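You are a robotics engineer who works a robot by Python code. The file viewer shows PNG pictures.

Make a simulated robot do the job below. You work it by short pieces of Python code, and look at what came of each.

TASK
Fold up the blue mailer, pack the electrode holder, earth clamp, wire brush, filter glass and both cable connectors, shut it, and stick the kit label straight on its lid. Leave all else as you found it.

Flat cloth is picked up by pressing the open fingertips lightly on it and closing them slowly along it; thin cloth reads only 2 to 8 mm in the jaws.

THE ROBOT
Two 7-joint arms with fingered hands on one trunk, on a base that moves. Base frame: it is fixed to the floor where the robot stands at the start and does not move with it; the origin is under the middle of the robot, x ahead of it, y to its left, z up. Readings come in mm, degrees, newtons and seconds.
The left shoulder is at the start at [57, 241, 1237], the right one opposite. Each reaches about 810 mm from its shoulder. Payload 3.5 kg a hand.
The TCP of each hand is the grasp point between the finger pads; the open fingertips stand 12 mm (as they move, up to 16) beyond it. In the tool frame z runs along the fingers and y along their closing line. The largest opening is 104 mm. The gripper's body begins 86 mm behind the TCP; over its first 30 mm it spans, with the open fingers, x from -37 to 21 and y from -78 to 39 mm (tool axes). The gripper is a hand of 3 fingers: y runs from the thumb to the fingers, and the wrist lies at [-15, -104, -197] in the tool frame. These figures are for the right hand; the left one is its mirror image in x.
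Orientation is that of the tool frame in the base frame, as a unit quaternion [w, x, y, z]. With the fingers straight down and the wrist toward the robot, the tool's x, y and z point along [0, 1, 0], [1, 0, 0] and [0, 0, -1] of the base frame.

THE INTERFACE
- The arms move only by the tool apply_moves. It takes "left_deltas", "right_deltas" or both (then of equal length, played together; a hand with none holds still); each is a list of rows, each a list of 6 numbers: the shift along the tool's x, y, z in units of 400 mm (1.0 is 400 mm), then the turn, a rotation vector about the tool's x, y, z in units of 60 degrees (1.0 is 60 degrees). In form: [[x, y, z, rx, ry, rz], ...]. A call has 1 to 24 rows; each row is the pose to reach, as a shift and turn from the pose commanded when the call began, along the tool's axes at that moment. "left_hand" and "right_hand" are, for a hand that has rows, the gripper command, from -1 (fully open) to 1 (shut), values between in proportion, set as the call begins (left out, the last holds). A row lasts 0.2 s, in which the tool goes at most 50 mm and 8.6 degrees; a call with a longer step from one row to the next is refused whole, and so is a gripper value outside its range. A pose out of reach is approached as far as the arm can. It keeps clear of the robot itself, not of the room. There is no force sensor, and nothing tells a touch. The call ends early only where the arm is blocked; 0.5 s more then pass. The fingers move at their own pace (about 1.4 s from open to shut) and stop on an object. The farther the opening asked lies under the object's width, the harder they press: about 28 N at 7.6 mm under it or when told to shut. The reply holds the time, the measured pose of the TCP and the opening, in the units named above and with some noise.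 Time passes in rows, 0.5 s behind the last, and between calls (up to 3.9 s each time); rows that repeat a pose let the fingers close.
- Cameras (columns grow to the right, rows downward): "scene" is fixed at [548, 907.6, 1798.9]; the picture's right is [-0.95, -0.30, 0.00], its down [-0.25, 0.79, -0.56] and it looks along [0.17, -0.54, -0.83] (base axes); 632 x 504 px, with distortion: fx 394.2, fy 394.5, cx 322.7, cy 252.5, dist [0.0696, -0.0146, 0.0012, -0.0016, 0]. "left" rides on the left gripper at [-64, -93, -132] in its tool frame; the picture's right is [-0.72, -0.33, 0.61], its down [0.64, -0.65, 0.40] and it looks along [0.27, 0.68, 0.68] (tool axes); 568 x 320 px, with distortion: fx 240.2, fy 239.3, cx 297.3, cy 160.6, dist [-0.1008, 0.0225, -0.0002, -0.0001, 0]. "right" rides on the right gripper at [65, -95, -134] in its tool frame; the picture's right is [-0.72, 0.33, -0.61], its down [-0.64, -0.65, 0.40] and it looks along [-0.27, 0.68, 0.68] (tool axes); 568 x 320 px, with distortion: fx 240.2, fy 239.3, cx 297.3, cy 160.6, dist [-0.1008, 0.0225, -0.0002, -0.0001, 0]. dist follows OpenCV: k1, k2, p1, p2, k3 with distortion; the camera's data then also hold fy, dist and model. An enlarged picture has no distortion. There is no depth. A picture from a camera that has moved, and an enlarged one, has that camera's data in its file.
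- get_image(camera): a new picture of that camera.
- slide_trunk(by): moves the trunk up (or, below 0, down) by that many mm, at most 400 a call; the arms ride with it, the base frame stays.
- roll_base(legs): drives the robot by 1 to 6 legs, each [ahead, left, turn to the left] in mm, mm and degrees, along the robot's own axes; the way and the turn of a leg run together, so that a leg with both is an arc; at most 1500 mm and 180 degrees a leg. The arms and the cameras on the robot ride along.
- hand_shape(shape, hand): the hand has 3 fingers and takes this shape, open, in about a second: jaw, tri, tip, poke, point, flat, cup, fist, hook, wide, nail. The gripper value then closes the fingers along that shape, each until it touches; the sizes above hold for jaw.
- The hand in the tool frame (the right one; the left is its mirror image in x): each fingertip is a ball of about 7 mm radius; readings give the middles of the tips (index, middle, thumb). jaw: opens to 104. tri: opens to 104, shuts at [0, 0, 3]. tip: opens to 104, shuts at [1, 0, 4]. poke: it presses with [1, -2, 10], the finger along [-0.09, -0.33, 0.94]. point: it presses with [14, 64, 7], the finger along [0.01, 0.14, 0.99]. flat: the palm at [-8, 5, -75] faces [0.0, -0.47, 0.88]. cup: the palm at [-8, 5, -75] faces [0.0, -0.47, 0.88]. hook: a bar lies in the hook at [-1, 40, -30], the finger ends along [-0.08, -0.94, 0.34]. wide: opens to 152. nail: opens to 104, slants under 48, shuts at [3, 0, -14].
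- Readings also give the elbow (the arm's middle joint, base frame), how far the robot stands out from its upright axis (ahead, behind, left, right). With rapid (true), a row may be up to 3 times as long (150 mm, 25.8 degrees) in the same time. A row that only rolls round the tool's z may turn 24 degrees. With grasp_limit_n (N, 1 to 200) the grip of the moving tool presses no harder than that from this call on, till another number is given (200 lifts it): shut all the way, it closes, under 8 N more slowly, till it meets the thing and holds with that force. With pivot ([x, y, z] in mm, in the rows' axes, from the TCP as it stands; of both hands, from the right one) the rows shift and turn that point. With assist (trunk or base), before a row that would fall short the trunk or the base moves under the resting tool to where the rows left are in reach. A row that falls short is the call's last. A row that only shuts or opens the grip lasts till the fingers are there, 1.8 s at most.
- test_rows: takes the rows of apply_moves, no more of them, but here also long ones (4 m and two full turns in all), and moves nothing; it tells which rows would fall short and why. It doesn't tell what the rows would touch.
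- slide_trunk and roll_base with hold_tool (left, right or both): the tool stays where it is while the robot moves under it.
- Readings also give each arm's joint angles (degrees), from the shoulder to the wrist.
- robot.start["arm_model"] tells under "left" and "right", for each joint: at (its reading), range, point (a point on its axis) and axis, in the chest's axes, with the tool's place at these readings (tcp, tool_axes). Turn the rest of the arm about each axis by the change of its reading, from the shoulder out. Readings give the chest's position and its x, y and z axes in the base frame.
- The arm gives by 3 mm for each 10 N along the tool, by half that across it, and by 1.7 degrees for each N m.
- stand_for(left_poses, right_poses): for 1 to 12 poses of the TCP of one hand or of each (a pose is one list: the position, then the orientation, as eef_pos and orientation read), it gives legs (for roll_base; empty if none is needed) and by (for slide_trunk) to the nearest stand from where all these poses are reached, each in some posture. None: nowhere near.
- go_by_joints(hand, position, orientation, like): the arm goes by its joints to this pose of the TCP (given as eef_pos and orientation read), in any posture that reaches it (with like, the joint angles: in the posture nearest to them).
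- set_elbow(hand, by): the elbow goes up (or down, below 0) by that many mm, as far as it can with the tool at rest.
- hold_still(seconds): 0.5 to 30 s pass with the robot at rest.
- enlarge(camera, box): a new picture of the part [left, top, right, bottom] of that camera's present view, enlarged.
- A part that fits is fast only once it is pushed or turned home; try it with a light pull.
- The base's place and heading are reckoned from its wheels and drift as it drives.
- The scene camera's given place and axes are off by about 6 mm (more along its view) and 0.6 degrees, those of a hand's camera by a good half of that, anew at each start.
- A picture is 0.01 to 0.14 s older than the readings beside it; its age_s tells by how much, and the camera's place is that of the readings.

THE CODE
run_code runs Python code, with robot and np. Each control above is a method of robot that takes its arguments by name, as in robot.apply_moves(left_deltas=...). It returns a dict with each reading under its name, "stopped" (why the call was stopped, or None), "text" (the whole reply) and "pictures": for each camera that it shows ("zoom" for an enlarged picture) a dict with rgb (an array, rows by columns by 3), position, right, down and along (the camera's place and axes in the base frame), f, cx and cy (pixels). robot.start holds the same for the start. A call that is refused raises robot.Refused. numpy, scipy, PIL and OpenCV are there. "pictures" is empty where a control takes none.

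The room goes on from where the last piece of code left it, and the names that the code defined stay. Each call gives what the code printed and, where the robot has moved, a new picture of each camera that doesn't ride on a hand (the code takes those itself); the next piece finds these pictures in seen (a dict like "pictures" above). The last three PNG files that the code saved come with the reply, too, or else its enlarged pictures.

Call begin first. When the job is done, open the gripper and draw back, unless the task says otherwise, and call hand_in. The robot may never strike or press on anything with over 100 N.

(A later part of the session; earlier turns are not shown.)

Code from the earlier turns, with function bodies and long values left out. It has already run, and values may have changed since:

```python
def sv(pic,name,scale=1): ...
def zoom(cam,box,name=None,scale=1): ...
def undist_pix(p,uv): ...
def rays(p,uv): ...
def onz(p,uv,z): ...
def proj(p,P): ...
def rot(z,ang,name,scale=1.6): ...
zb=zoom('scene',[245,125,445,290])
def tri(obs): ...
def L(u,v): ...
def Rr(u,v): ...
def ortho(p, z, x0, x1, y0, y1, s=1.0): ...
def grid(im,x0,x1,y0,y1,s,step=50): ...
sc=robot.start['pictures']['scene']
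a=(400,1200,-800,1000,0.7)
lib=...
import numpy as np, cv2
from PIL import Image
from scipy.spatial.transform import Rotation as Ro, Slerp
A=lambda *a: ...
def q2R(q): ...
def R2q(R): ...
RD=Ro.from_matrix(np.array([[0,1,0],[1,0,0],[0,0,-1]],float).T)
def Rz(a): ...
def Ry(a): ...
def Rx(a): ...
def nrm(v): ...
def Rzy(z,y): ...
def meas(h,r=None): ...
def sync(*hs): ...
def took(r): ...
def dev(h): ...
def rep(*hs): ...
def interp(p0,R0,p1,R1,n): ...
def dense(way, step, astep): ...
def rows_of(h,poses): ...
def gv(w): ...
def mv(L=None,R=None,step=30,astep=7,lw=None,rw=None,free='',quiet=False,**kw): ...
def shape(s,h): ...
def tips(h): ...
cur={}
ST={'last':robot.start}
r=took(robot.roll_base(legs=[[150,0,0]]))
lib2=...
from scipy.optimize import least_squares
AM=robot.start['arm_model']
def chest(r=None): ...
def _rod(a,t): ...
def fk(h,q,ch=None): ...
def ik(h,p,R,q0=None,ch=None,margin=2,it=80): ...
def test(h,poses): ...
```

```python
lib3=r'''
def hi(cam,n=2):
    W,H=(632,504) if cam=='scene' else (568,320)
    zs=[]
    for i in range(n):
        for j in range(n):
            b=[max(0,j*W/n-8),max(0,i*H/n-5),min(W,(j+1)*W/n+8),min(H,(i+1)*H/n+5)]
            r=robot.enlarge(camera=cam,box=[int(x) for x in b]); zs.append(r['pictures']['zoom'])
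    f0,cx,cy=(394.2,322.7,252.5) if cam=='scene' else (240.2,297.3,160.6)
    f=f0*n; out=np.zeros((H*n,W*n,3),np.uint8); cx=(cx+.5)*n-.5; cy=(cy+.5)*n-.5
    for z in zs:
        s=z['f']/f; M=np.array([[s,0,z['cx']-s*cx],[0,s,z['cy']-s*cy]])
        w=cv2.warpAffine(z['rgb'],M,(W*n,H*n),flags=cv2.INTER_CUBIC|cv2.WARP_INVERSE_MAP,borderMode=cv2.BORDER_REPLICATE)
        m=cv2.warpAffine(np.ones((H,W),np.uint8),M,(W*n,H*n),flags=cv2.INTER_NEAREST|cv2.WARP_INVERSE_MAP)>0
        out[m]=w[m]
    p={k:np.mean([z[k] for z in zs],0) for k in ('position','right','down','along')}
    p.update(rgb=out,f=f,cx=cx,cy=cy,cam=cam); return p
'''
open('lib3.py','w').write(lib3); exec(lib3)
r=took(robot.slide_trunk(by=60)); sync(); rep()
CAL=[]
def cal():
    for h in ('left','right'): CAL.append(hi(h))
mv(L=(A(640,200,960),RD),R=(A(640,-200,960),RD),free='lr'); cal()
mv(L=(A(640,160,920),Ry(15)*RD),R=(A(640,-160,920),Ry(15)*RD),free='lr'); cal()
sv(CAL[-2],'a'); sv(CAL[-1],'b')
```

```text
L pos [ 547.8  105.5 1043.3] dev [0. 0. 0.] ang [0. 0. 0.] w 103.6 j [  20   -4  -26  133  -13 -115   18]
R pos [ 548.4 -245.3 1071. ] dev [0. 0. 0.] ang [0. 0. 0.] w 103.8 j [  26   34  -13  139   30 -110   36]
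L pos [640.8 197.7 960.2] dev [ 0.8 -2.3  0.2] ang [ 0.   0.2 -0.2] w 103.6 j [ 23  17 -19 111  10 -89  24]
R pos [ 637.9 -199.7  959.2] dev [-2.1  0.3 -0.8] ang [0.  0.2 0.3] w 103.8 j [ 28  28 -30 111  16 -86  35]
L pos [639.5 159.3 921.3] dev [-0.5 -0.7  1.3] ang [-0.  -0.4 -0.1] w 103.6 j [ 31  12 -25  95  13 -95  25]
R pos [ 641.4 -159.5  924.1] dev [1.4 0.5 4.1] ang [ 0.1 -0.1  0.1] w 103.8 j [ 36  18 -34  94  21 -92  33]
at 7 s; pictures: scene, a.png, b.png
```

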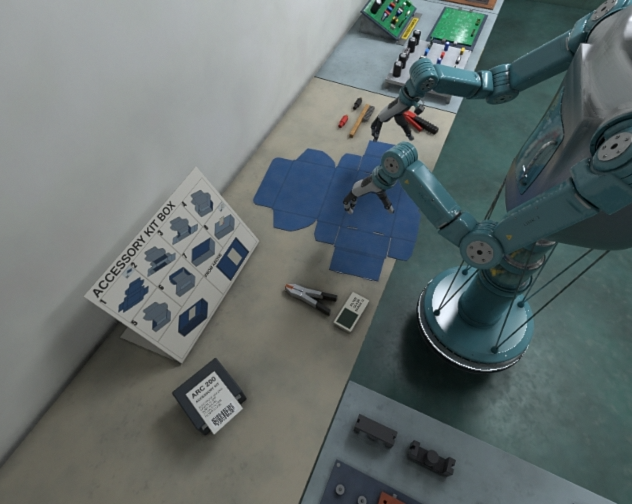

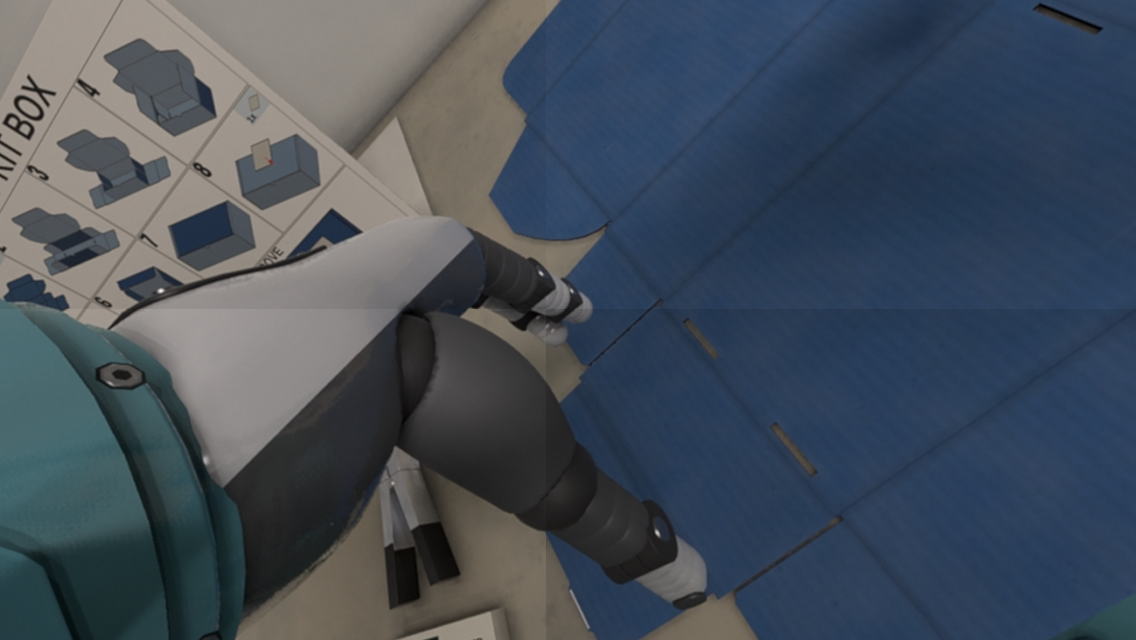

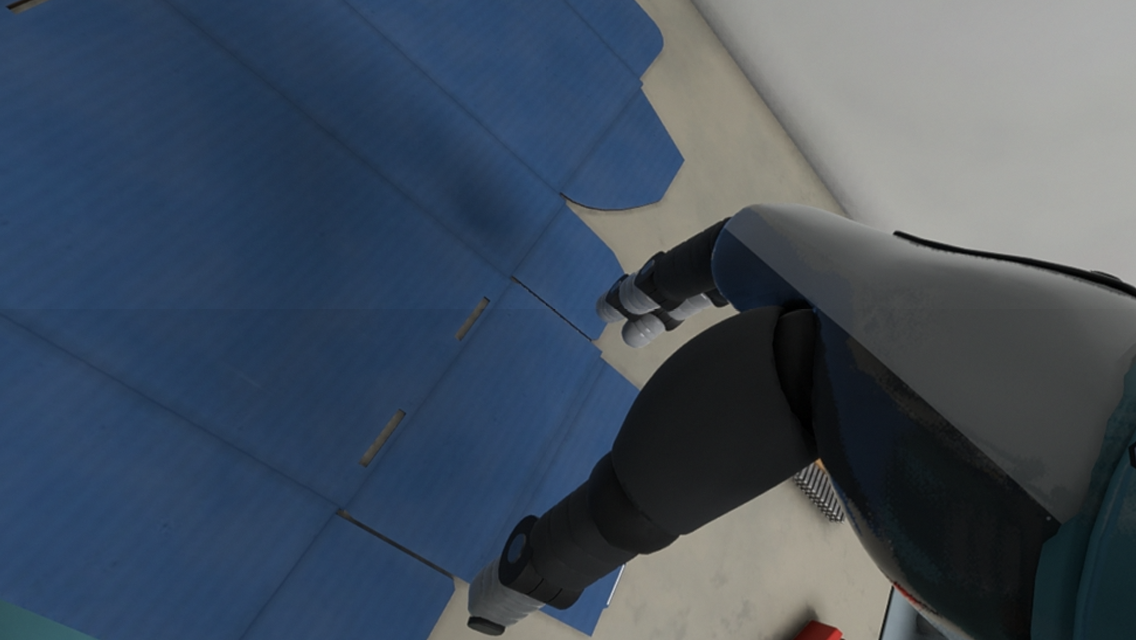

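```python
def settle(t=0.5):
    took(robot.hold_still(seconds=t))
settle(); rep(); sync()
views=[((A(700,270,950),Rz(-35)*RD),(A(700,-270,950),Rz(35)*RD)),
       ((A(740,150,880),Rz(-10)*RD),(A(740,-150,880),Rz(10)*RD)),
       ((A(600,150,880),Rz(25)*RD),(A(600,-150,880),Rz(-25)*RD)),
       ((A(620,300,900),Rz(-60)*Ry(-15)*RD),(A(620,-300,900),Rz(60)*Ry(-15)*RD)),
       ((A(680,170,1000),Rz(-10)*Rx(15)*RD),(A(680,-170,1000),Rz(10)*Rx(-15)*RD))]
for a,b in views:
    print(test('left',[a])[:150].replace('\n',' | ')); 
    mv(L=a,R=b,quiet=True); settle(); rep(); sync(); cal()
print(ST['last']['text'])
ims=[cv2.resize(c['rgb'],(426,240),interpolation=cv2.INTER_AREA) for c in CAL]
Image.fromarray(np.vstack([np.hstack(ims[i:i+2]) for i in range(4,14,2)])).save('a.png')
```

```text
L pos [639.7 159.5 921.2] dev [ 0.2  0.2 -0.1] ang [-0.1 -0.1  0. ] w 103.6 j [ 31  12 -25  95  13 -95  25]
R pos [ 641.3 -159.5  924.1] dev [-0.1  0.   0. ] ang [0. 0. 0.] w 103.8 j [ 36  18 -34  94  21 -92  33]
every row is in reach | left fingertips at the last pose, as now bent (base frame): [[743.0, 234.0, 945.0], [753.0, 248.0, 944.0], [650.0, 306.0, 947.0]
L pos [697.4 273.3 947.9] dev [-2.6  3.3 -2.1] ang [-0.   0.3  0.3] w 103.6 j [ 34  28 -14  84  48 -75 -24]
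R pos [ 699.4 -269.1  946.6] dev [-0.6  0.9 -3.4] ang [-0.2  0.1 -0.4] w 103.8 j [ 38  34 -25  84  54 -68 -19]
every row is in reach | left fingertips at the last pose, as now bent (base frame): [[797.0, 133.0, 878.0], [801.0, 149.0, 877.0], [683.0, 159.0, 879.0]
L pos [739.6 150.5 881.4] dev [-0.4  0.5  1.4] ang [ 0.1 -0.1 -0.3] w 103.6 j [ 38  10 -28  72  15 -62  14]
R pos [ 744.2 -151.9  881.6] dev [ 4.2 -1.9  1.6] ang [ 0.  -0.2  0.1] w 103.8 j [ 40  12 -32  70  17 -61  16]
every row is in reach | left fingertips at the last pose, as now bent (base frame): [[656.0, 167.0, 877.0], [650.0, 183.0, 876.0], [548.0, 123.0, 878.0]
L pos [599.9 149.1 878.7] dev [-0.1 -0.9 -1.3] ang [-0.3 -0.1  0.3] w 103.6 j [ 18  12 -36 105 -14 -91  60]
R pos [ 598.3 -149.8  878.1] dev [-1.7  0.2 -1.9] ang [0.3 0.  0.1] w 103.8 j [ 18  12 -36 105 -14 -90  60]
every row is in reach | left fingertips at the last pose, as now bent (base frame): [[645.0, 246.0, 913.0], [660.0, 254.0, 913.0], [594.0, 348.0, 885.0]
L pos [620.1 298.1 902.7] dev [ 0.1 -1.9  2.7] ang [ 0.4  0.  -0.3] w 103.6 j [ 29  55 -38  81 108 -49 -70]
R pos [ 618.  -299.4  901.2] dev [-2.   0.6  1.2] ang [-0.2  0.  -0. ] w 103.8 j [ 29  55 -39  81 109 -49 -70]
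every row is in reach | left fingertips at the last pose, as now bent (base frame): [[739.0, 156.0, 994.0], [743.0, 172.0, 998.0], [624.0, 182.0, 997.0]
L pos [682.9 171.3 999.3] dev [ 2.9  1.3 -0.7] ang [-0.2  0.2  0.2] w 103.6 j [ 51  29 -54 102  20 -89  36]
R pos [ 680.1 -170.6 1001.9] dev [ 0.1 -0.6  1.9] ang [0.2 0.  0.1] w 103.8 j [ 52  29 -54 103  21 -89  36]
time: 21.7
left_eef_pos: [682.9, 171.3, 999.3]
left_orientation: [-0.084, 0.759, 0.639, 0.098]
left_gripper_width: 103.6
left_shape: jaw
left_fingertips: [[-5.6, 58.1, 3.4], [10.9, 59.6, 4.0], [0.6, -59.3, 1.8]]
left_joint angles: [51.4, 28.7, -53.5, 102.3, 20.5, -89.0, 36.2]
left_elbow: [404.0, 363.1, 1124.6]
right_eef_pos: [680.1, -170.6, 1001.9]
right_orientation: [0.099, 0.637, 0.76, -0.083]
right_gripper_width: 103.8
right_shape: jaw
right_fingertips: [[6.8, 58.0, 2.8], [-11.0, 59.6, 4.2], [0.0, -58.8, 2.1]]
right_joint angles: [51.6, 28.8, -53.8, 102.9, 20.6, -89.0, 36.1]
right_elbow: [401.9, -364.9, 1126.0]
trunk travel left (down, up): [-393.0, 361.0]
robot x, y, heading: [144.5, -1.2, -0.1]
stands out: [614.0, 240.0, 439.0, 439.0]
chest position: [167.9, -1.1, 1300.6]
chest axes: [[0.9979, -0.0038, -0.0645], [0.0038, 1.0, 0.0], [0.0645, -0.0002, 0.9979]]
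at 22 s; pictures: scene, a.png
```

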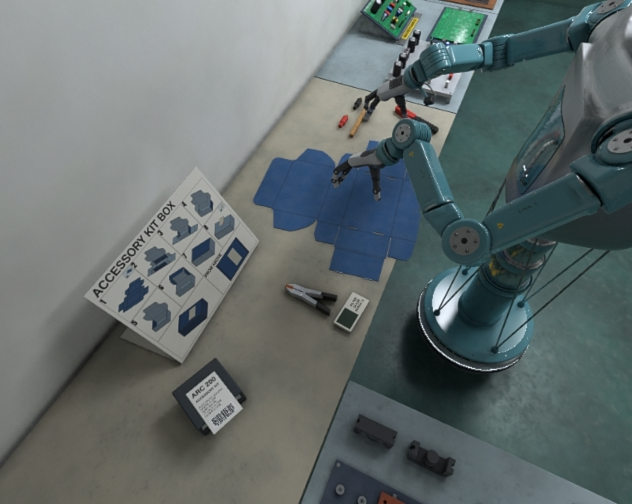

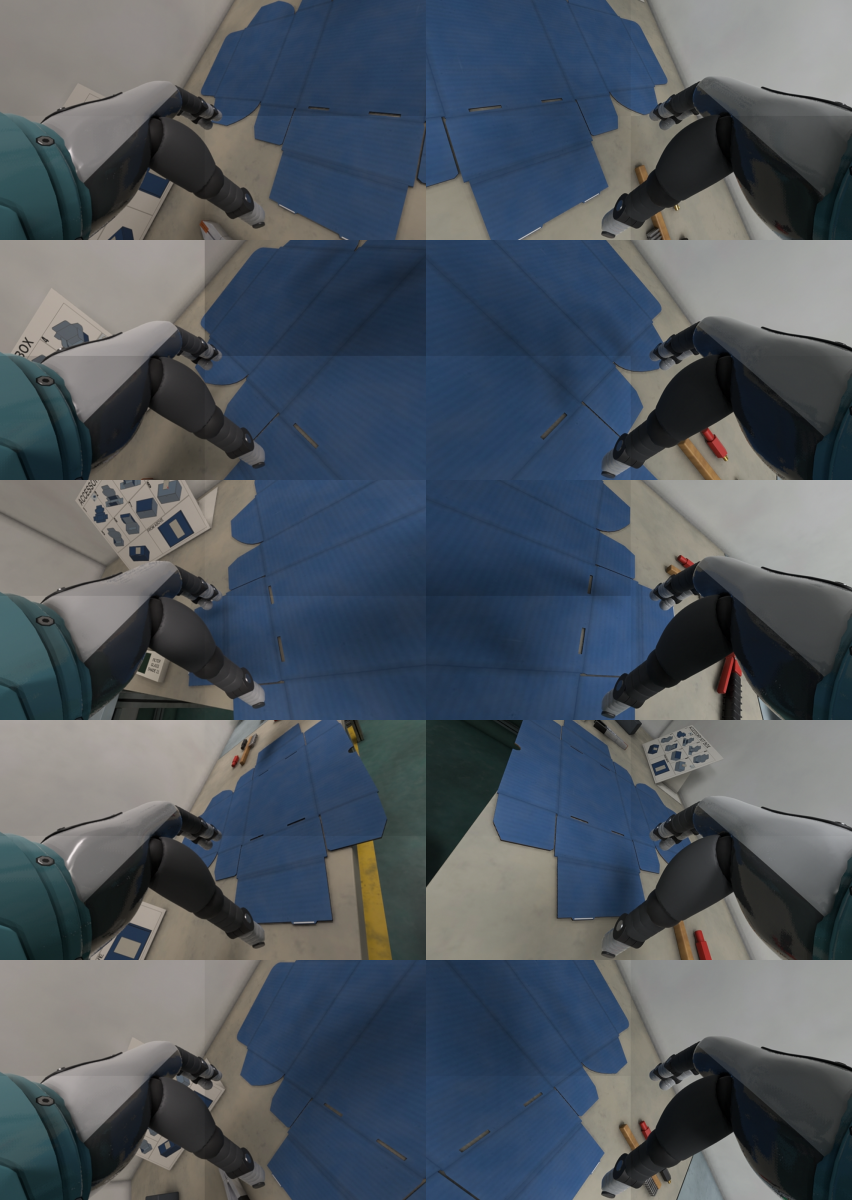

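```python
def px2xy(u,v): return (1150-v/1.4, 350-u/1.4)
F0=[px2xy(*t) for t in [(312,150),(636,138),(306,247),(648,236),(205,295),(752,275),(207,375),(754,357),(305,467),(662,457),(194,500),(778,480),(190,586),(788,566),(66,602),(913,571),(73,812),(918,783),(200,820),(792,800),(207,905),(792,884),(303,582),(678,568),(312,816),(684,802),(313,616),(314,660),(316,737),(317,781),(670,603),(671,647),(673,724),(675,769),(505,912),(245,921),(757,904),(225,483),(745,463)]]
F0=np.array(F0)
def feat(rgb):
    f=rgb.astype(np.float32)+4; return np.clip((f[...,2]-f[...,0])/(f.sum(2)),-0.05,0.3)
# hand masks
def handmask(cam):
    st=np.stack([cv2.GaussianBlur(feat(c['rgb']),(0,0),2) for c in CAL if c['cam']==cam])
    m=np.zeros((640,1136),np.uint8)
    pl={'left':[(0,280),(120,300),(420,200),(480,210),(605,290),(580,360),(540,355),(600,450),(680,490),(725,590),(690,625),(600,595),(400,470),(260,640),(0,640)],
        'right':[(1136,270),(900,220),(750,190),(710,215),(585,295),(615,360),(640,360),(590,450),(500,520),(455,600),(470,645),(580,615),(810,480),(900,640),(1136,640)]}[cam]
    cv2.fillPoly(m,[np.array(pl,np.int32)],1); return m
HM={c:handmask(c) for c in ('left','right')}
def patch(p,xy,z,r,s=2.0,img=None):
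    q=dict(p); q['rgb']=img if img is not None else feat(p['rgb'])
    return ortho(q,z,xy[0]-r,xy[0]+r,xy[1]-r,xy[1]+r,s)
def match(ref,p,xy,z,r=12,sr=16,s=2.0):
    uv=proj(p,[[xy[0]+a,xy[1]+b,z] for a in(-r,0,r) for b in(-r,0,r)])
    H,W=p['rgb'].shape[:2]
    if ((np.array([*xy,z])-p['position'])@p['along'])<50 or (uv<3).any() or (uv[:,0]>W-4).any() or (uv[:,1]>H-4).any(): return None
    if p.get('cam') in HM and HM[p['cam']][uv[:,1].astype(int),uv[:,0].astype(int)].any(): return None
    big=patch(p,xy,z,r+sr,s,p['_f']); c=cv2.matchTemplate(big,ref,cv2.TM_CCOEFF_NORMED)
    _,mx,_,(u,v)=cv2.minMaxLoc(c)
    if mx<0.75 or u in(0,c.shape[1]-1) or v in(0,c.shape[0]-1): return None
    du=0.5*(c[v,u-1]-c[v,u+1])/(c[v,u-1]-2*c[v,u]+c[v,u+1]); dv=0.5*(c[v-1,u]-c[v+1,u])/(c[v-1,u]-2*c[v,u]+c[v+1,u])
    X=[xy[0]-((v+dv)/s-sr),xy[1]-((u+du)/s-sr),z]
    return proj(p,X)[0],mx
for c in CAL: c['_f']=feat(c['rgb'])
OBS=[]
for j,xy in enumerate(F0):
    ref=patch(zb,xy,785,12)
    for i,c in enumerate(CAL):
        m=match(ref,c,xy,780)
        if m: OBS.append((i,j,m[0]))
print(len(OBS),np.bincount([o[0] for o in OBS]))
def corr(p,x):
    R=np.array([p['right'],p['down'],p['along']]).T
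    U,_,Vt=np.linalg.svd(R); R=U@Vt
    q=dict(p); q['position']=np.array(p['position'])+R@x[:3]; R2=R@Ro.from_rotvec(np.radians(x[3:6])).as_matrix()
    q['right'],q['down'],q['along']=R2.T; return q
def res(x,prior=True):
    cs=[corr(c,x[:6] if c['cam']=='left' else x[6:12]) for c in CAL]; z=x[12]; P=x[13:].reshape(-1,2)
    r=[ (onz(cs[i],uv,z)[0,:2]-P[j])*300/np.linalg.norm(cs[i]['position']-[*P[j],z]) for i,j,uv in OBS]
    r=np.ravel(r)
    if prior: r=np.r_[r,x[:3]/3.5,x[3:6]/.35,x[6:9]/3.5,x[9:12]/.35,(P-F0).ravel()/100]
    return r
x0=np.r_[np.zeros(12),780,F0.ravel()]
s=least_squares(res,x0,loss='soft_l1',f_scale=0.7); x=s.x
np.set_printoptions(precision=2)
print(x[:13]); rr=res(x,False).reshape(-1,2); print(np.median(np.abs(rr)),np.percentile(np.abs(rr),90))
for i in range(len(CAL)): print(i,np.median(rr[[o[0]==i for o in OBS]],0),end='; ')
```

```text
174 [14 12 10  9 15 13  5  6 13 10 21 21 12 13]
[ -2.75   0.41  -9.79  -0.02   0.3   -0.15   2.77  -1.17   2.71   0.02  -0.04  -0.07 782.64]
0.3990814222437767 1.2992383915709544
0 [-0.72  1.18]; 1 [ 1.37 -0.41]; 2 [-1.37 -0.61]; 3 [ 0.14 -0.39]; 4 [ 0.1  -0.01]; 5 [1.1  0.36]; 6 [ 0.91 -0.59]; 7 [-0.55  1.25]; 8 [0.61 0.13]; 9 [-0.29  0.09]; 10 [0.15 0.  ]; 11 [-0.17 -0.13]; 12 [-0.13 -0.21]; 13 [-0.82 -0.09];
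at 22 s; pictures: none, as the robot has not moved
```

```python
np.set_printoptions(precision=1)
mv(L=(A(660,90,830),Rz(-30)*RD),R=(A(660,-90,830),Rz(30)*RD),lw=0,rw=0,quiet=True); settle(1); rep(); 
print(ST['last']['left_fingertips'],ST['last']['right_fingertips'])
sync()
mv(L=(A(660,90,803),Rz(-30)*RD),R=(A(660,-90,803),Rz(30)*RD),step=10)
for z in (800,797,795,793,791,789,787):
    mv(L=(A(660,90,z),None),R=(A(660,-90,z),None),quiet=True)
    print(z,meas('left')[0],meas('right')[0],tips('left')[:,2],tips('right')[:,2])
    if dev('left')[0][2]>4 or dev('right')[0][2]>4: break
mv(L=(A(660,90,830),None),R=(A(660,-90,830),None),step=10)
```

```text
L pos [660.   87.4 829.5] dev [ 0.  -2.6 -0.5] ang [-0.1 -0.1 -0.2] w 0.0 j [ 40  24 -60  80  30 -49  21]
R pos [660.3 -91.1 827. ] dev [ 0.3 -1.1 -3. ] ang [ 0.1  0.1 -0.3] w 0.1 j [ 40  23 -60  79  30 -48  21]
[[-7.0, 5.1, 4.2], [11.7, 2.8, 4.5], [-0.4, -8.0, 3.6]] [[6.3, 4.0, 4.0], [-11.2, 2.9, 4.5], [0.0, -8.6, 2.9]]
L pos [658.9  92.1 802.1] dev [-1.1  2.1 -0.9] ang [-0.2  0.  -0.2] w 0.0 j [ 39  22 -60  75  30 -44  19]
R pos [657.9 -88.3 803.9] dev [-2.1  1.7  0.9] ang [-0.1  0.1  0.2] w 0.1 j [ 39  21 -60  74  30 -44  19]
800 [659.1  93.5 800.1] [658.8 -88.7 802.4] [797.3 797.7 800.7] [798.3 799.9 801.7]
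797 [659.5  93.  797.9] [658.4 -89.  799.9] [795.1 794.9 797.7] [795.8 797.4 799.2]
795 [658.6  92.8 795.6] [659.  -87.8 796.7] [792.8 792.6 795.4] [792.6 794.2 796. ]
793 [660.1  93.9 794.3] [658.8 -86.9 794.2] [791.5 791.3 794.1] [790.1 791.7 793.5]
791 [660.4  93.6 794.1] [658.9 -86.8 794.1] [791.5 791.1 793.9] [790.  791.6 793.4]
789 [659.5  92.8 793.6] [659.2 -86.6 793.8] [791.  790.6 793.4] [789.4 791.3 792.7]
L pos [660.8  93.2 831.5] dev [0.8 3.2 1.5] ang [ 0.1 -0.1  0. ] w 0.0 j [ 40  24 -59  80  31 -49  20]
R pos [658.8 -87.5 833.1] dev [-1.2  2.5  3.1] ang [ 0.  -0.   0.3] w 0.1 j [ 40  23 -59  81  30 -50  20]
at 32 s; pictures: scene
```

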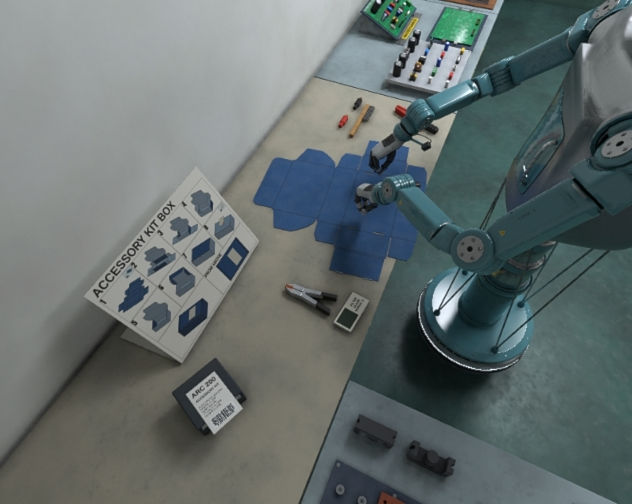

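```python
CX={'left':x[:6].copy(),'right':x[6:12].copy()}
Pf=x[13:].reshape(-1,2); cnt=np.bincount([o[1] for o in OBS],minlength=len(F0))
uvs=proj(zb,np.c_[F0,np.full(len(F0),785)])
ok=cnt>=2
def res2(y):
    c=corr(zb,y); return np.r_[(onz(c,uvs[ok],782.8)[:,:2]-Pf[ok]).ravel(),y[:3]/8,y[3:]/.7]
s2=least_squares(res2,np.zeros(6),loss='soft_l1'); print(s2.x.round(2),np.median(np.abs(s2.fun[:-6])))
CX['scene']=s2.x
def C(p,cam): 
    q=corr(p,CX[cam]); q['cam']=cam; return q
def HI(cam,n=2): return C(hi(cam,n),cam)
def Z(cam,box,name=None,scale=1): return C(zoom(cam,box,name,scale),cam)
def G(cam): return C(robot.get_image(camera=cam)['pictures'][cam],cam)
mv(L=(A(620,330,980),Rz(-50)*RD),R=(A(620,-330,980),Rz(50)*RD),free='lr')
S0=HI('scene',5)
a=(470,1080,-330,330,2.0)
im=ortho(S0,782.8,*a); im=np.clip(im.astype(float)*1.5,0,255).astype(np.uint8)
Image.fromarray(grid(im,*a)).save('a.png')
```

```text
[-1.8  4.4  0.3 -0.1  0.  -0.1] 0.3757788243158444
L pos [622.6 329.5 982.9] dev [ 2.6 -0.5  2.9] ang [-0.  -0.3 -0. ] w 0.0 j [ 46  66 -50  95  91 -54 -33]
R pos [ 619.9 -325.   982.9] dev [-0.1  5.   2.9] ang [ 0.  -0.3  0.2] w 0.1 j [ 46  65 -49  96  90 -55 -32]
at 34 s; pictures: scene, a.png
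```

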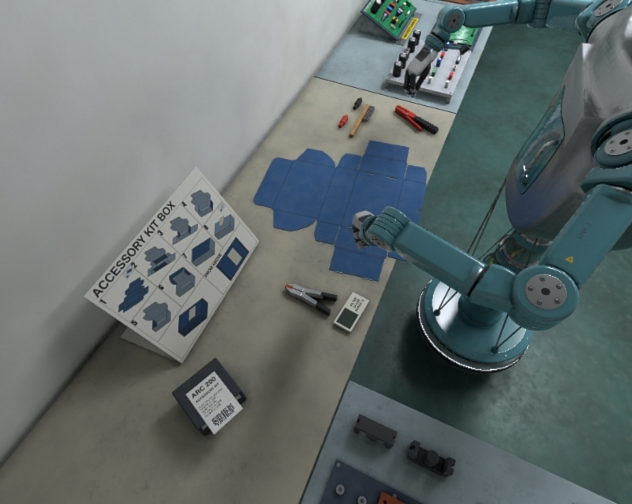

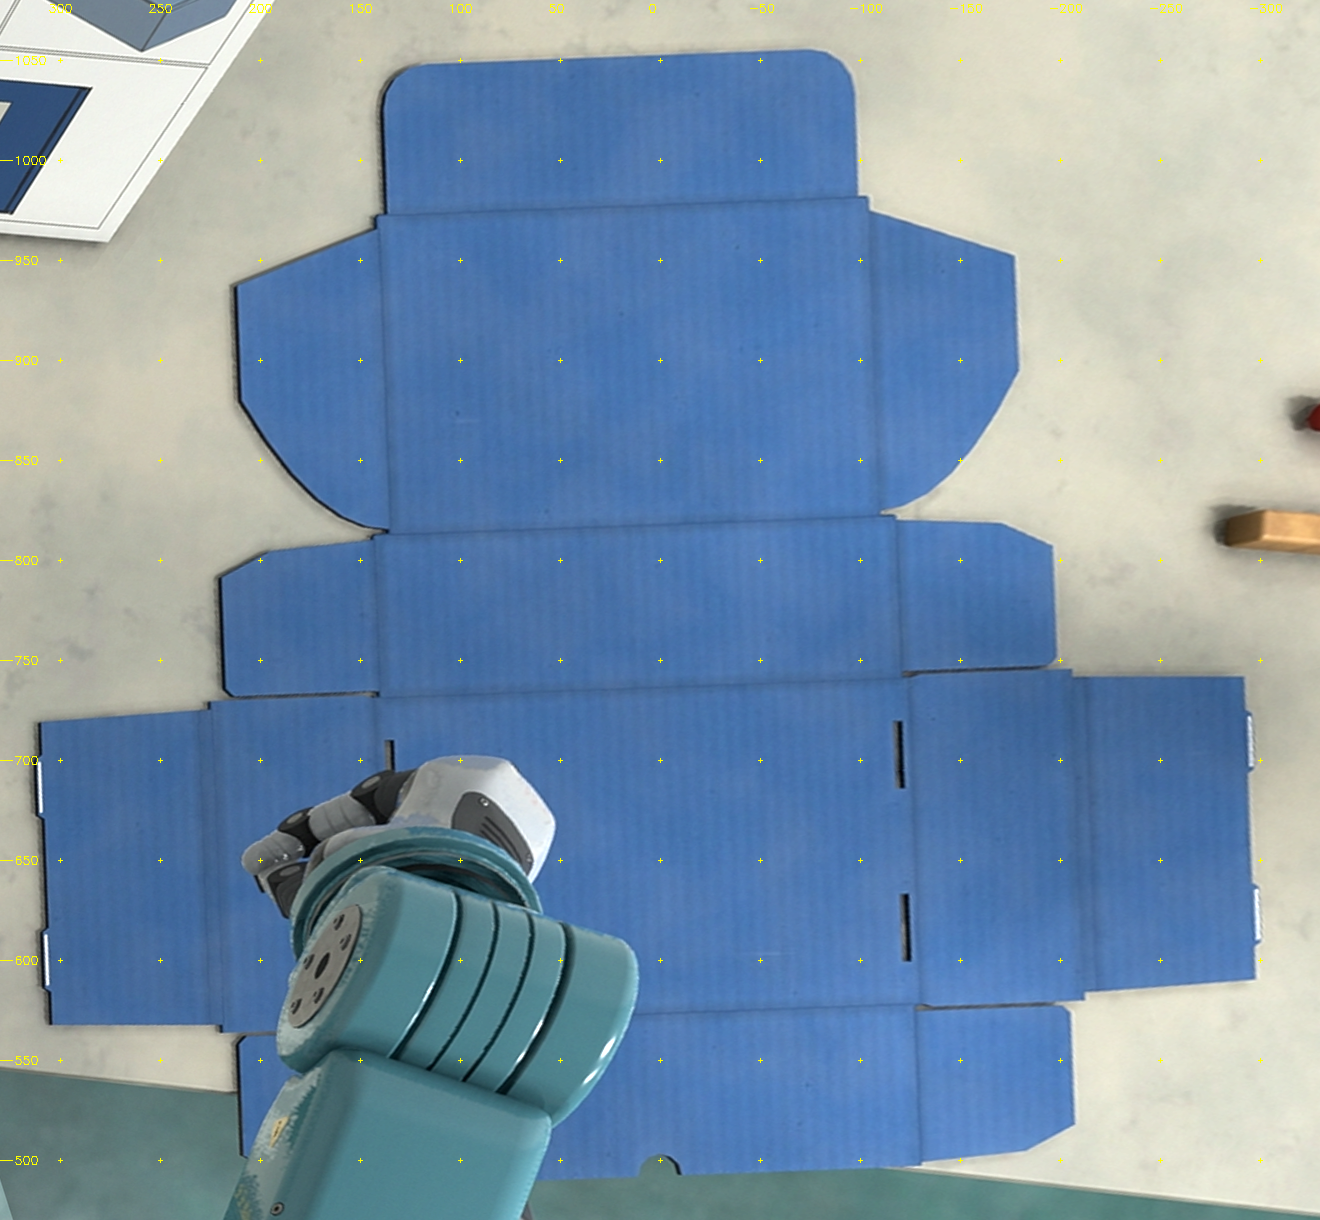

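```python
def ortho_b(p,B,z,u0,u1,v0,v1,s):
    R=Rz(B[2]).inv(); q=dict(p); q['position']=R.apply(p['position']-A(B[0],B[1],0))
    for k in('right','down','along'): q[k]=R.apply(p[k])
    return ortho(q,z,u0,u1,v0,v1,s)
B=[654.6,5.3,2.22]
def enh(im,g=1.5): return np.clip(im.astype(float)*g,0,255).astype(np.uint8)
a=(-175,175,-315,-90,4.0)
im=ortho_b(S0,B,782.8,*a); 
Image.fromarray(grid(enh(im),*a,step=20)).save('a.png')
def prof_u(v0,v1):
    im=ortho_b(S0,B,782.8,-170,410,v0,v1,4).astype(float)[...,2].mean(1); u=410-(np.arange(len(im))+.5)/4; return u,im
def prof_v(u0,u1):
    im=ortho_b(S0,B,782.8,u0,u1,-315,315,4).astype(float)[...,2].mean(0); v=315-(np.arange(len(im))+.5)/4; return v,im
from scipy.signal import find_peaks
from scipy.ndimage import gaussian_filter1d as gf
def pk(t,y):
    d=gf(y,16)-gf(y,2); i,_=find_peaks(d,height=2.0); return [(round(t[k],1),round(d[k],1)) for k in i]
print('u',pk(*prof_u(-100,-40)))
for u in [(-140,-100),(-20,20),(62,72),(100,140),(200,280)]: print(u,[ (float(a),float(b)) for a,b in pk(*prof_v(*u))])
```

```text
u [(np.float64(399.4), np.float64(3.1)), (np.float64(396.6), np.float64(7.8)), (np.float64(322.4), np.float64(8.6)), (np.float64(162.6), np.float64(9.0)), (np.float64(81.1), np.float64(6.7)), (np.float64(-81.6), np.float64(8.7)), (np.float64(-164.4), np.float64(15.2))]
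(-140, -100) [(209.6, 48.9), (179.4, 2.5), (177.1, 3.2), (71.1, 2.7), (66.4, 4.3), (53.4, 3.8), (38.1, 2.4), (21.6, 2.9), (14.6, 2.2), (6.6, 2.1), (-100.9, 2.1), (-129.9, 10.7), (-198.9, 2.0), (-206.1, 15.8)]
(-20, 20) [(302.6, 51.7), (222.6, 4.9), (215.4, 3.1), (195.9, 3.7), (187.6, 4.9), (184.6, 3.5), (179.6, 4.7), (169.9, 4.8), (97.1, 6.3), (78.1, 2.1), (75.9, 2.0), (69.9, 6.1), (61.9, 8.7), (45.9, 8.7), (-133.1, 7.0), (-214.1, 3.7), (-221.9, 4.5), (-299.4, 13.8)]
(62, 72) [(302.4, 50.6), (222.6, 4.5), (215.9, 3.0), (196.6, 2.0), (174.1, 2.0), (134.4, 7.3), (-103.4, 2.3), (-133.4, 7.3), (-213.9, 2.6), (-221.6, 5.3), (-299.4, 9.9)]
(100, 140) [(209.6, 54.7), (131.4, 6.3), (-129.9, 8.2), (-206.4, 7.1), (-211.1, 2.5)]
(200, 280) [(196.1, 36.1), (122.6, 8.3), (-122.4, 6.1), (-192.9, 7.8)]
at 34 s; pictures: a.png
```

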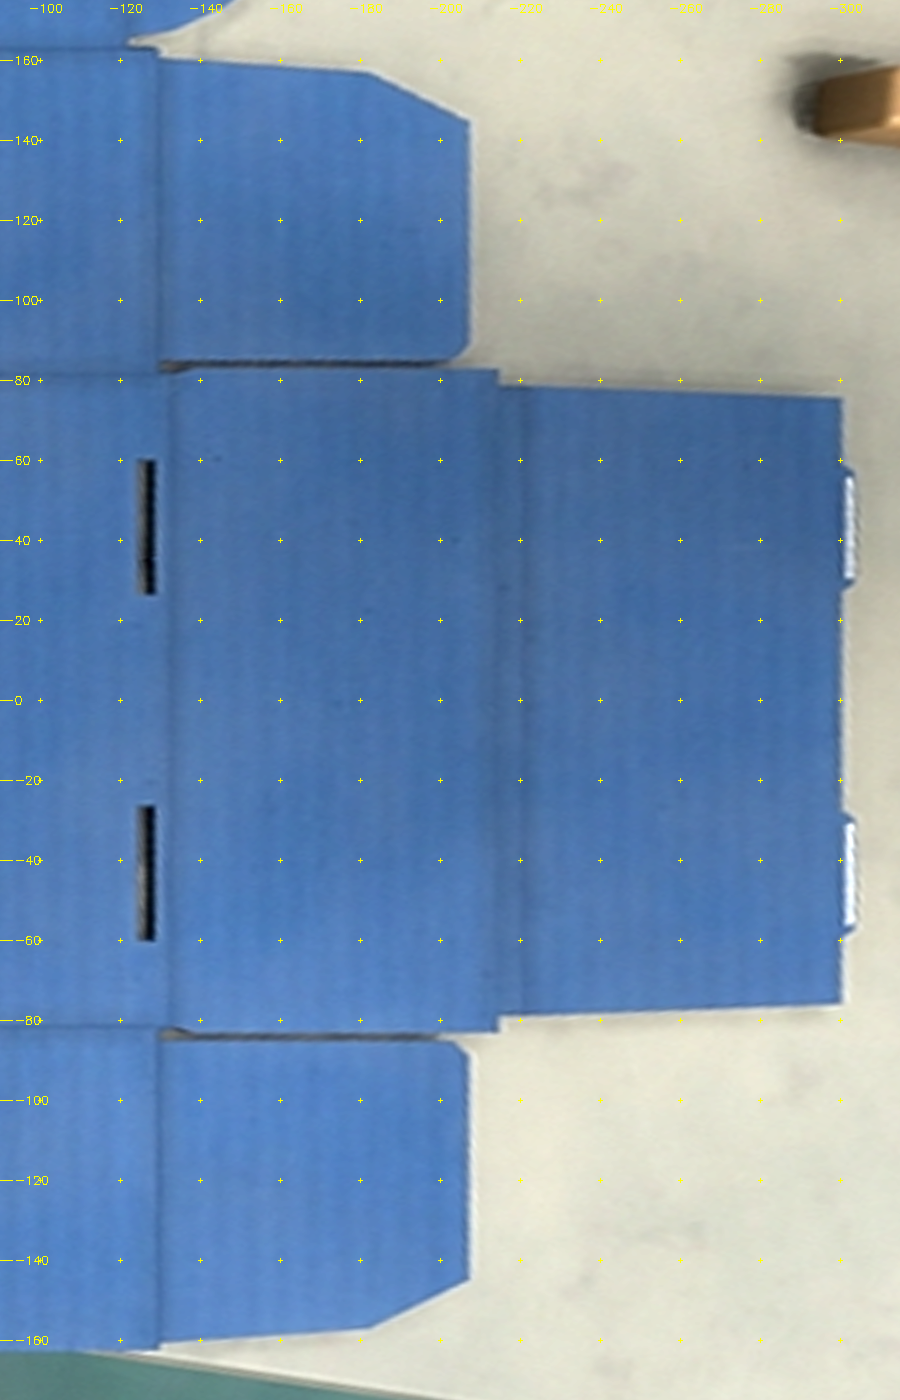

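```python
B=[654.4,5.8,2.22]
CAMT={'right':(A(65,-95,-134),A(-0.27,0.68,0.68)),'left':(A(-64,-93,-132),A(0.27,0.68,0.68))}
Rr_=Rz(70)*Ry(-25)*RD
print(Rr_.apply(CAMT['right'][1]))
pr=A(640,-130,900)
print(pr+Rr_.apply(CAMT['right'][0]), ik('right',pr,Rr_), test('right',[(pr,Rr_)])[:200])
```

```text
[ 0.6  0.8 -0.3]
[ 530.1 -241.9  981.3] (array([ 36.6,  37.2, -47.9,  77.9, 107.6, -44.8, -73.3]), 0.07322364858129748) every row is in reach
right fingertips at the last pose, as now bent (base frame): [[634.0, -126.0, 897.0], [648.0, -134.0, 897.0], [639.0, -133.0, 898.0]]
at 34 s; pictures: scene
```

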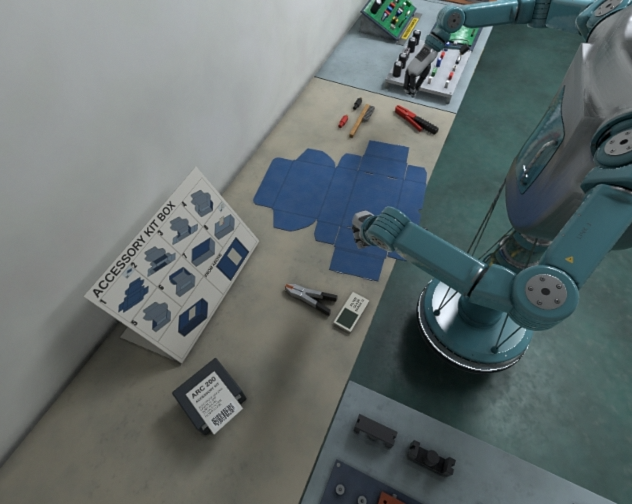

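```python
mv(L=(A(590,120,900),RD),R=(A(640,-150,900),Rr_),lw=104,free='lr')
def side(p,h,x=0,y0=-150,y1=125,z0=-200,z1=30,s=1.6):
    P,R=meas(h); H=int((z1-z0)*s); W=int((y1-y0)*s)
    ZZ,YY=np.meshgrid(z0+(np.arange(H)+.5)/s,y0+(np.arange(W)+.5)/s,indexing='ij')
    pts=P+R.apply(np.stack([np.full(ZZ.size,x),YY.ravel(),ZZ.ravel()],1))
    uv=proj(p,pts).astype(np.float32).reshape(H,W,2); im=enh(cv2.remap(p['rgb'],uv[...,0],uv[...,1],cv2.INTER_CUBIC),1.4)
    for y in range(int(np.ceil(y0/20)*20),y1,20):
        for z in range(int(np.ceil(z0/20)*20),z1,20):
            cv2.drawMarker(im,(int((y-y0)*s),int((z-z0)*s)),(255,0,0) if (y==0 or z==0) else (255,255,0),cv2.MARKER_CROSS,3,1)
    for t in ST['last'][h+'_fingertips']: cv2.circle(im,(int((t[1]-y0)*s),int((t[2]-z0)*s)),int(7*s),(0,255,0),1)
    return im
ims=[]
def snap(lbl):
    p=HI('right',3); im=side(p,'left'); cv2.putText(im,lbl,(5,20),0,0.6,(255,255,0),2); ims.append(im); print(lbl,ST['last']['left_gripper_width'],ST['last']['left_fingertips']); return p
p=snap('jaw open'); sv(p,'b',0.6)
mv(lw=40,quiet=True); snap('jaw 40')
mv(lw=0,quiet=True); snap('jaw 0')
shape('nail','left'); mv(lw=46,quiet=True); snap('nail 46')
mv(lw=25,quiet=True); snap('nail 25')
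mv(lw=0,quiet=True); snap('nail 0')
shape('point','left'); snap('point')
shape('poke','left'); snap('poke')
shape('hook','left'); snap('hook')
shape('flat','left'); snap('flat')
shape('wide','left'); snap('wide')
shape('tip','left');  mv(lw=0,quiet=True); snap('tip 0')
Image.fromarray(np.vstack([np.hstack(ims[i:i+3]) for i in range(0,12,3)])).save('a.png')
```

```text
L pos [584.4 122.7 898.9] dev [-5.6  2.7 -1.1] ang [-0.1  0.2  0.2] w 103.5 j [ 33  32 -59 113   9 -82  62]
R pos [ 639.3 -153.7  898.9] dev [-0.7 -3.7 -1.1] ang [-0.  -0.1  0.1] w 0.1 j [ 35  38 -45  76 109 -48 -76]
jaw open 103.5 [[-5.7, 57.4, 2.9], [10.7, 59.0, 3.7], [-0.4, -60.0, 0.8]]
jaw 40 38.4 [[-6.6, 25.9, 4.6], [11.1, 26.7, 4.7], [0.0, -28.2, 3.2]]
jaw 0 0.0 [[-6.1, 3.2, 3.8], [10.9, 3.0, 2.6], [1.7, -1.8, 2.2]]
nail 46 47.2 [[-0.9, 29.1, -14.1], [9.3, -4.3, -47.1], [-1.4, -30.1, -13.0]]
nail 25 24.5 [[-1.7, 19.3, -12.5], [8.7, -4.1, -48.2], [-2.5, -20.9, -14.2]]
nail 0 0.0 [[-3.4, 3.7, -13.3], [9.6, -4.3, -47.0], [-1.9, -6.0, -15.3]]
point 0.0 [[-13.7, 64.0, -1.3], [10.1, -7.3, -55.1], [-18.1, 32.4, -26.9]]
poke 0.0 [[-1.1, 6.3, 3.2], [9.4, -4.6, -44.5], [-10.3, 2.0, -39.1]]
hook 40.1 [[-7.2, 35.5, -14.1], [10.1, 38.4, -9.0], [-49.3, 48.8, -42.5]]
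flat 96.0 [[-11.6, 94.2, -21.2], [11.2, 102.3, -15.7], [-42.2, 55.3, -46.6]]
wide 128.0 [[-6.2, 81.1, -14.9], [10.6, 84.2, -13.1], [-8.6, -73.9, -8.0]]
tip 0 0.0 [[-2.3, 4.9, 3.8], [9.0, -3.9, -46.9], [0.4, -8.0, 3.4]]
at 58 s; pictures: scene, b.png, a.png
```

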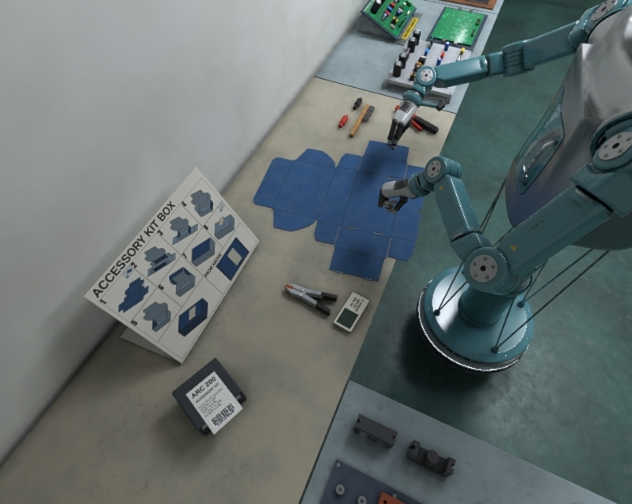

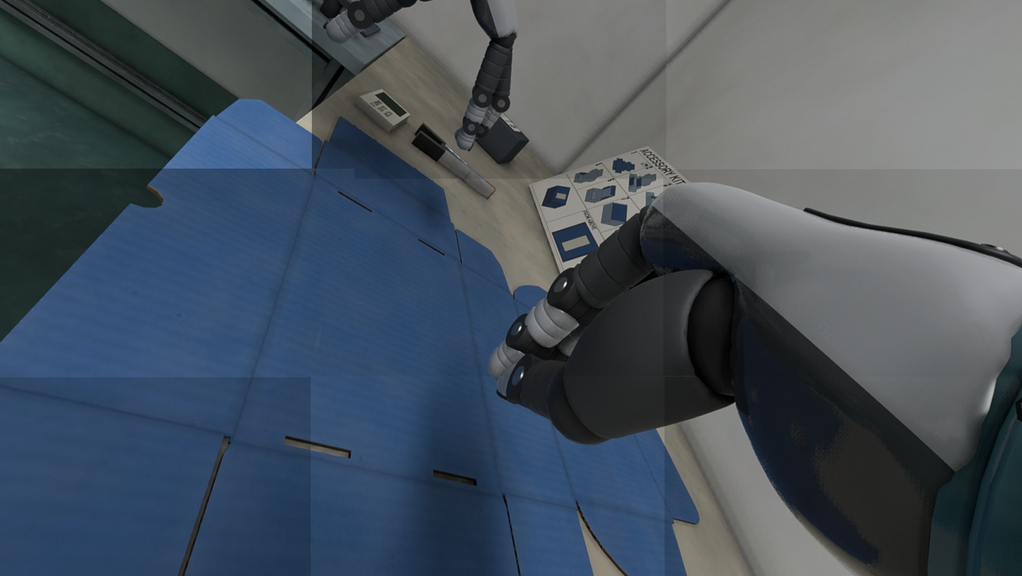

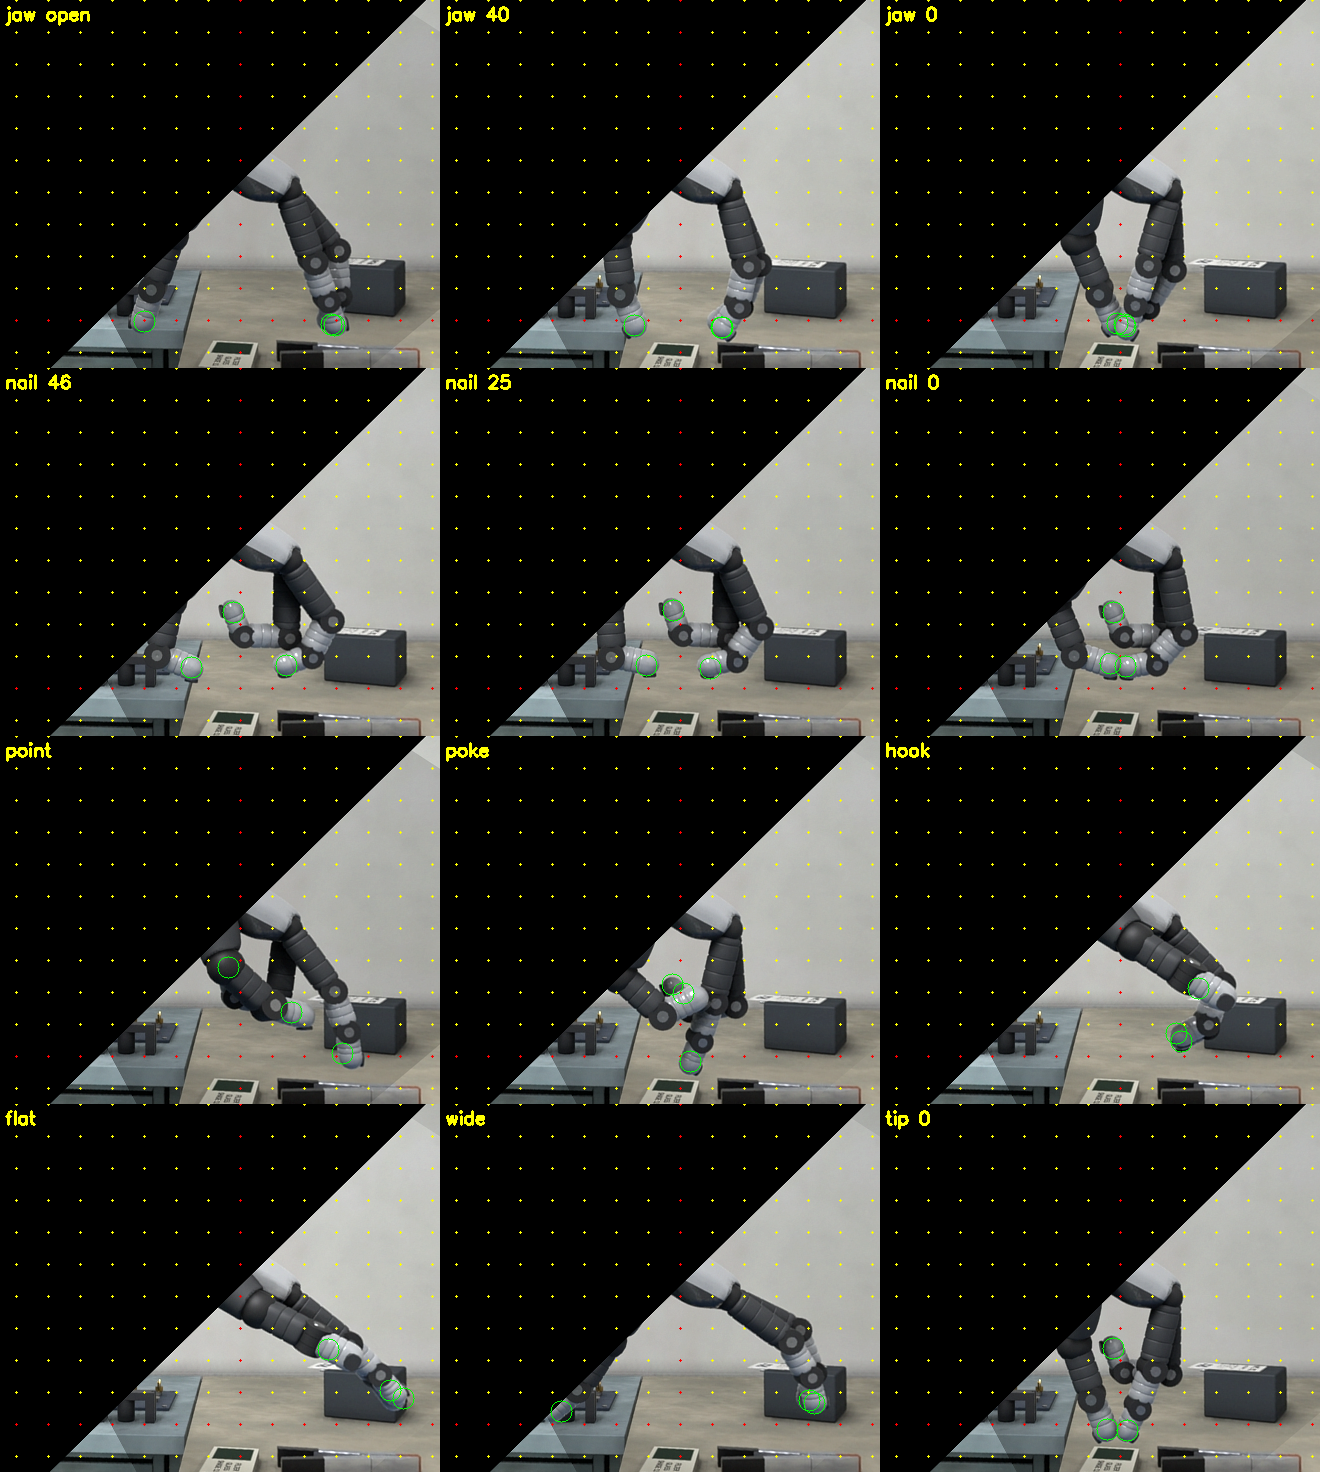

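```python
lib4=r'''
ZM=781.5
def _m(poly): return [(u,-v) for u,v in poly]
PAN={}
def _add(n,par,pt,out,poly): PAN[n]=dict(par=par,pt=A(*pt,0),out=A(*out,0),poly=np.c_[np.array(poly,float),np.zeros(len(poly))])
_add('floor',None,(0,0),(1,0),[(-81.4,-133.8),(81.4,-133.8),(81.4,133.8),(-81.4,133.8)])
_add('front','floor',(-81.4,0),(-1,0),[(-81.4,-130.5),(-81.4,130.5),(-162.6,130.5),(-162.6,10),(-155,7),(-152.6,0),(-155,-7),(-162.6,-10),(-162.6,-130.5)])
_add('back','floor',(81.4,0),(1,0),[(81.4,-130.5),(81.4,130.5),(162.8,130.5),(162.8,-130.5)])
_add('lid','back',(162.8,0),(1,0),[(162.8,-122.5),(162.8,122.5),(322.6,122.5),(322.6,-122.5)])
_add('tuck','lid',(322.6,0),(1,0),[(322.6,-118),(322.6,118),(380,118),(393,112),(398.5,99),(398.5,-99),(393,-112),(380,-118)])
_ear=[(85,130.5),(85,203),(89,207.5),(145,207.5),(157,183),(160,130.5)]
for s,sg in(('l',1),('r',-1)):
    f=(lambda p:p) if sg>0 else _m
    _add('b'+s,'back',(0,130.5*sg),(0,sg),f(_ear))
    _add('f'+s,'front',(0,130.5*sg),(0,sg),f([(-u,v) for u,v in _ear]))
    _add('s'+s,'floor',(0,133.8*sg),(0,sg),f([(-83,133.8),(83,133.8),(83,214.6),(-83,214.6)]))
    _add('p'+s,'s'+s,(0,214.6*sg),(0,sg),f([(-79,214.6),(79,214.6),(79,222.2),(-79,222.2)]))
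    _add('i'+s,'p'+s,(0,222.2*sg),(0,sg),f([(-79,222.2),(79,222.2),(76,301),(59,301),(57,305),(30,305),(28,301),(-28,301),(-30,305),(-57,305),(-59,301),(-76,301)]))
    _add('d'+s,'lid',(0,122.5*sg),(0,sg),f([(165,122.5),(172.6,145),(190.3,166),(233.3,194.5),(290.3,194.5),(315.6,122.5)]))
def bw(p,B_=None):
    B_=B if B_ is None else B_
    return Rz(B_[2]).apply(np.array(p,float))+A(B_[0],B_[1],780)
def wb(p,B_=None):
    B_=B if B_ is None else B_
    return Rz(B_[2]).inv().apply(np.array(p,float)-A(B_[0],B_[1],780))
def pT(n,ang):
    # flat coords -> box frame (z=0 on the table)
    p=PAN[n]
    if p['par'] is None: return np.eye(3),A(0,0,1.5)
    R0,t0=pT(p['par'],ang); R=_rod(np.cross(p['out'],[0,0,1.]),np.radians(ang.get(n,0)))
    return R0@R,R0@(p['pt']-R@p['pt'])+t0
def pp(n,pt,ang):
    R,t=pT(n,ang); return np.array(pt,float)@R.T+t
def overlay(p,ang,B_=None,names=None,col=(255,255,0),scale=1,g=1.4,im=None):
    if im is None:
        im=enh(p['rgb'],g)
        if scale!=1: im=cv2.resize(im,None,fx=scale,fy=scale,interpolation=cv2.INTER_CUBIC)
    for n in names or PAN:
        P=bw(pp(n,PAN[n]['poly'],ang),B_)
        for a,b in zip(P,np.roll(P,-1,0)):
            k=max(2,int(np.linalg.norm(b-a)/5)); Q=a+(b-a)*np.linspace(0,1,k)[:,None]
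            Q=Q[(Q-p['position'])@p['along']>20]
            if len(Q)==0: continue
            for u,v in (proj(p,Q)+.5)*scale-.5:
                if 0<=u<im.shape[1] and 0<=v<im.shape[0]: cv2.circle(im,(int(round(u)),int(round(v))),0,col,-1)
    return im
def save(im,n): Image.fromarray(im).save(n+'.png')
def fit_ang(p,n,flatpt,uv,ang,rng=(-20,200)):
    best=min(((np.linalg.norm(proj(p,bw(pp(n,[*flatpt,0],{**ang,n:a})))[0]-uv),a) for a in np.arange(*rng,0.5))); return best[1],round(float(best[0]),1)
def zat(cam,P,r,name=None):
    # zoom of cam about world point P with radius r mm
    p=G(cam); uv=proj(p,P)[0]; d=(np.array(P)-p['position'])@p['along']; H,W=p['rgb'].shape[:2]
    h=r*p['f']/d; w=h*W/H
    w=min(w,W/2); h=min(h,H/2); u=np.clip(uv[0],w,W-w); v=np.clip(uv[1],h,H-h)
    return Z(cam,[int(u-w),int(v-h),int(u+w),int(v+h)],name)
'''
open('lib4.py','w').write(lib4); exec(lib4)
shape('nail','left'); mv(lw=46,quiet=True)
p=zat('right',meas('left')[0]+A(0,0,15),45)
save(side(p,'left',y0=-70,y1=70,z0=-50,z1=10,s=8),'a')
z=zat('scene',bw((100,0,0)),290); save(overlay(z,{},scale=1.5),'b')
```

```text
at 61 s; pictures: scene, a.png, b.png
```

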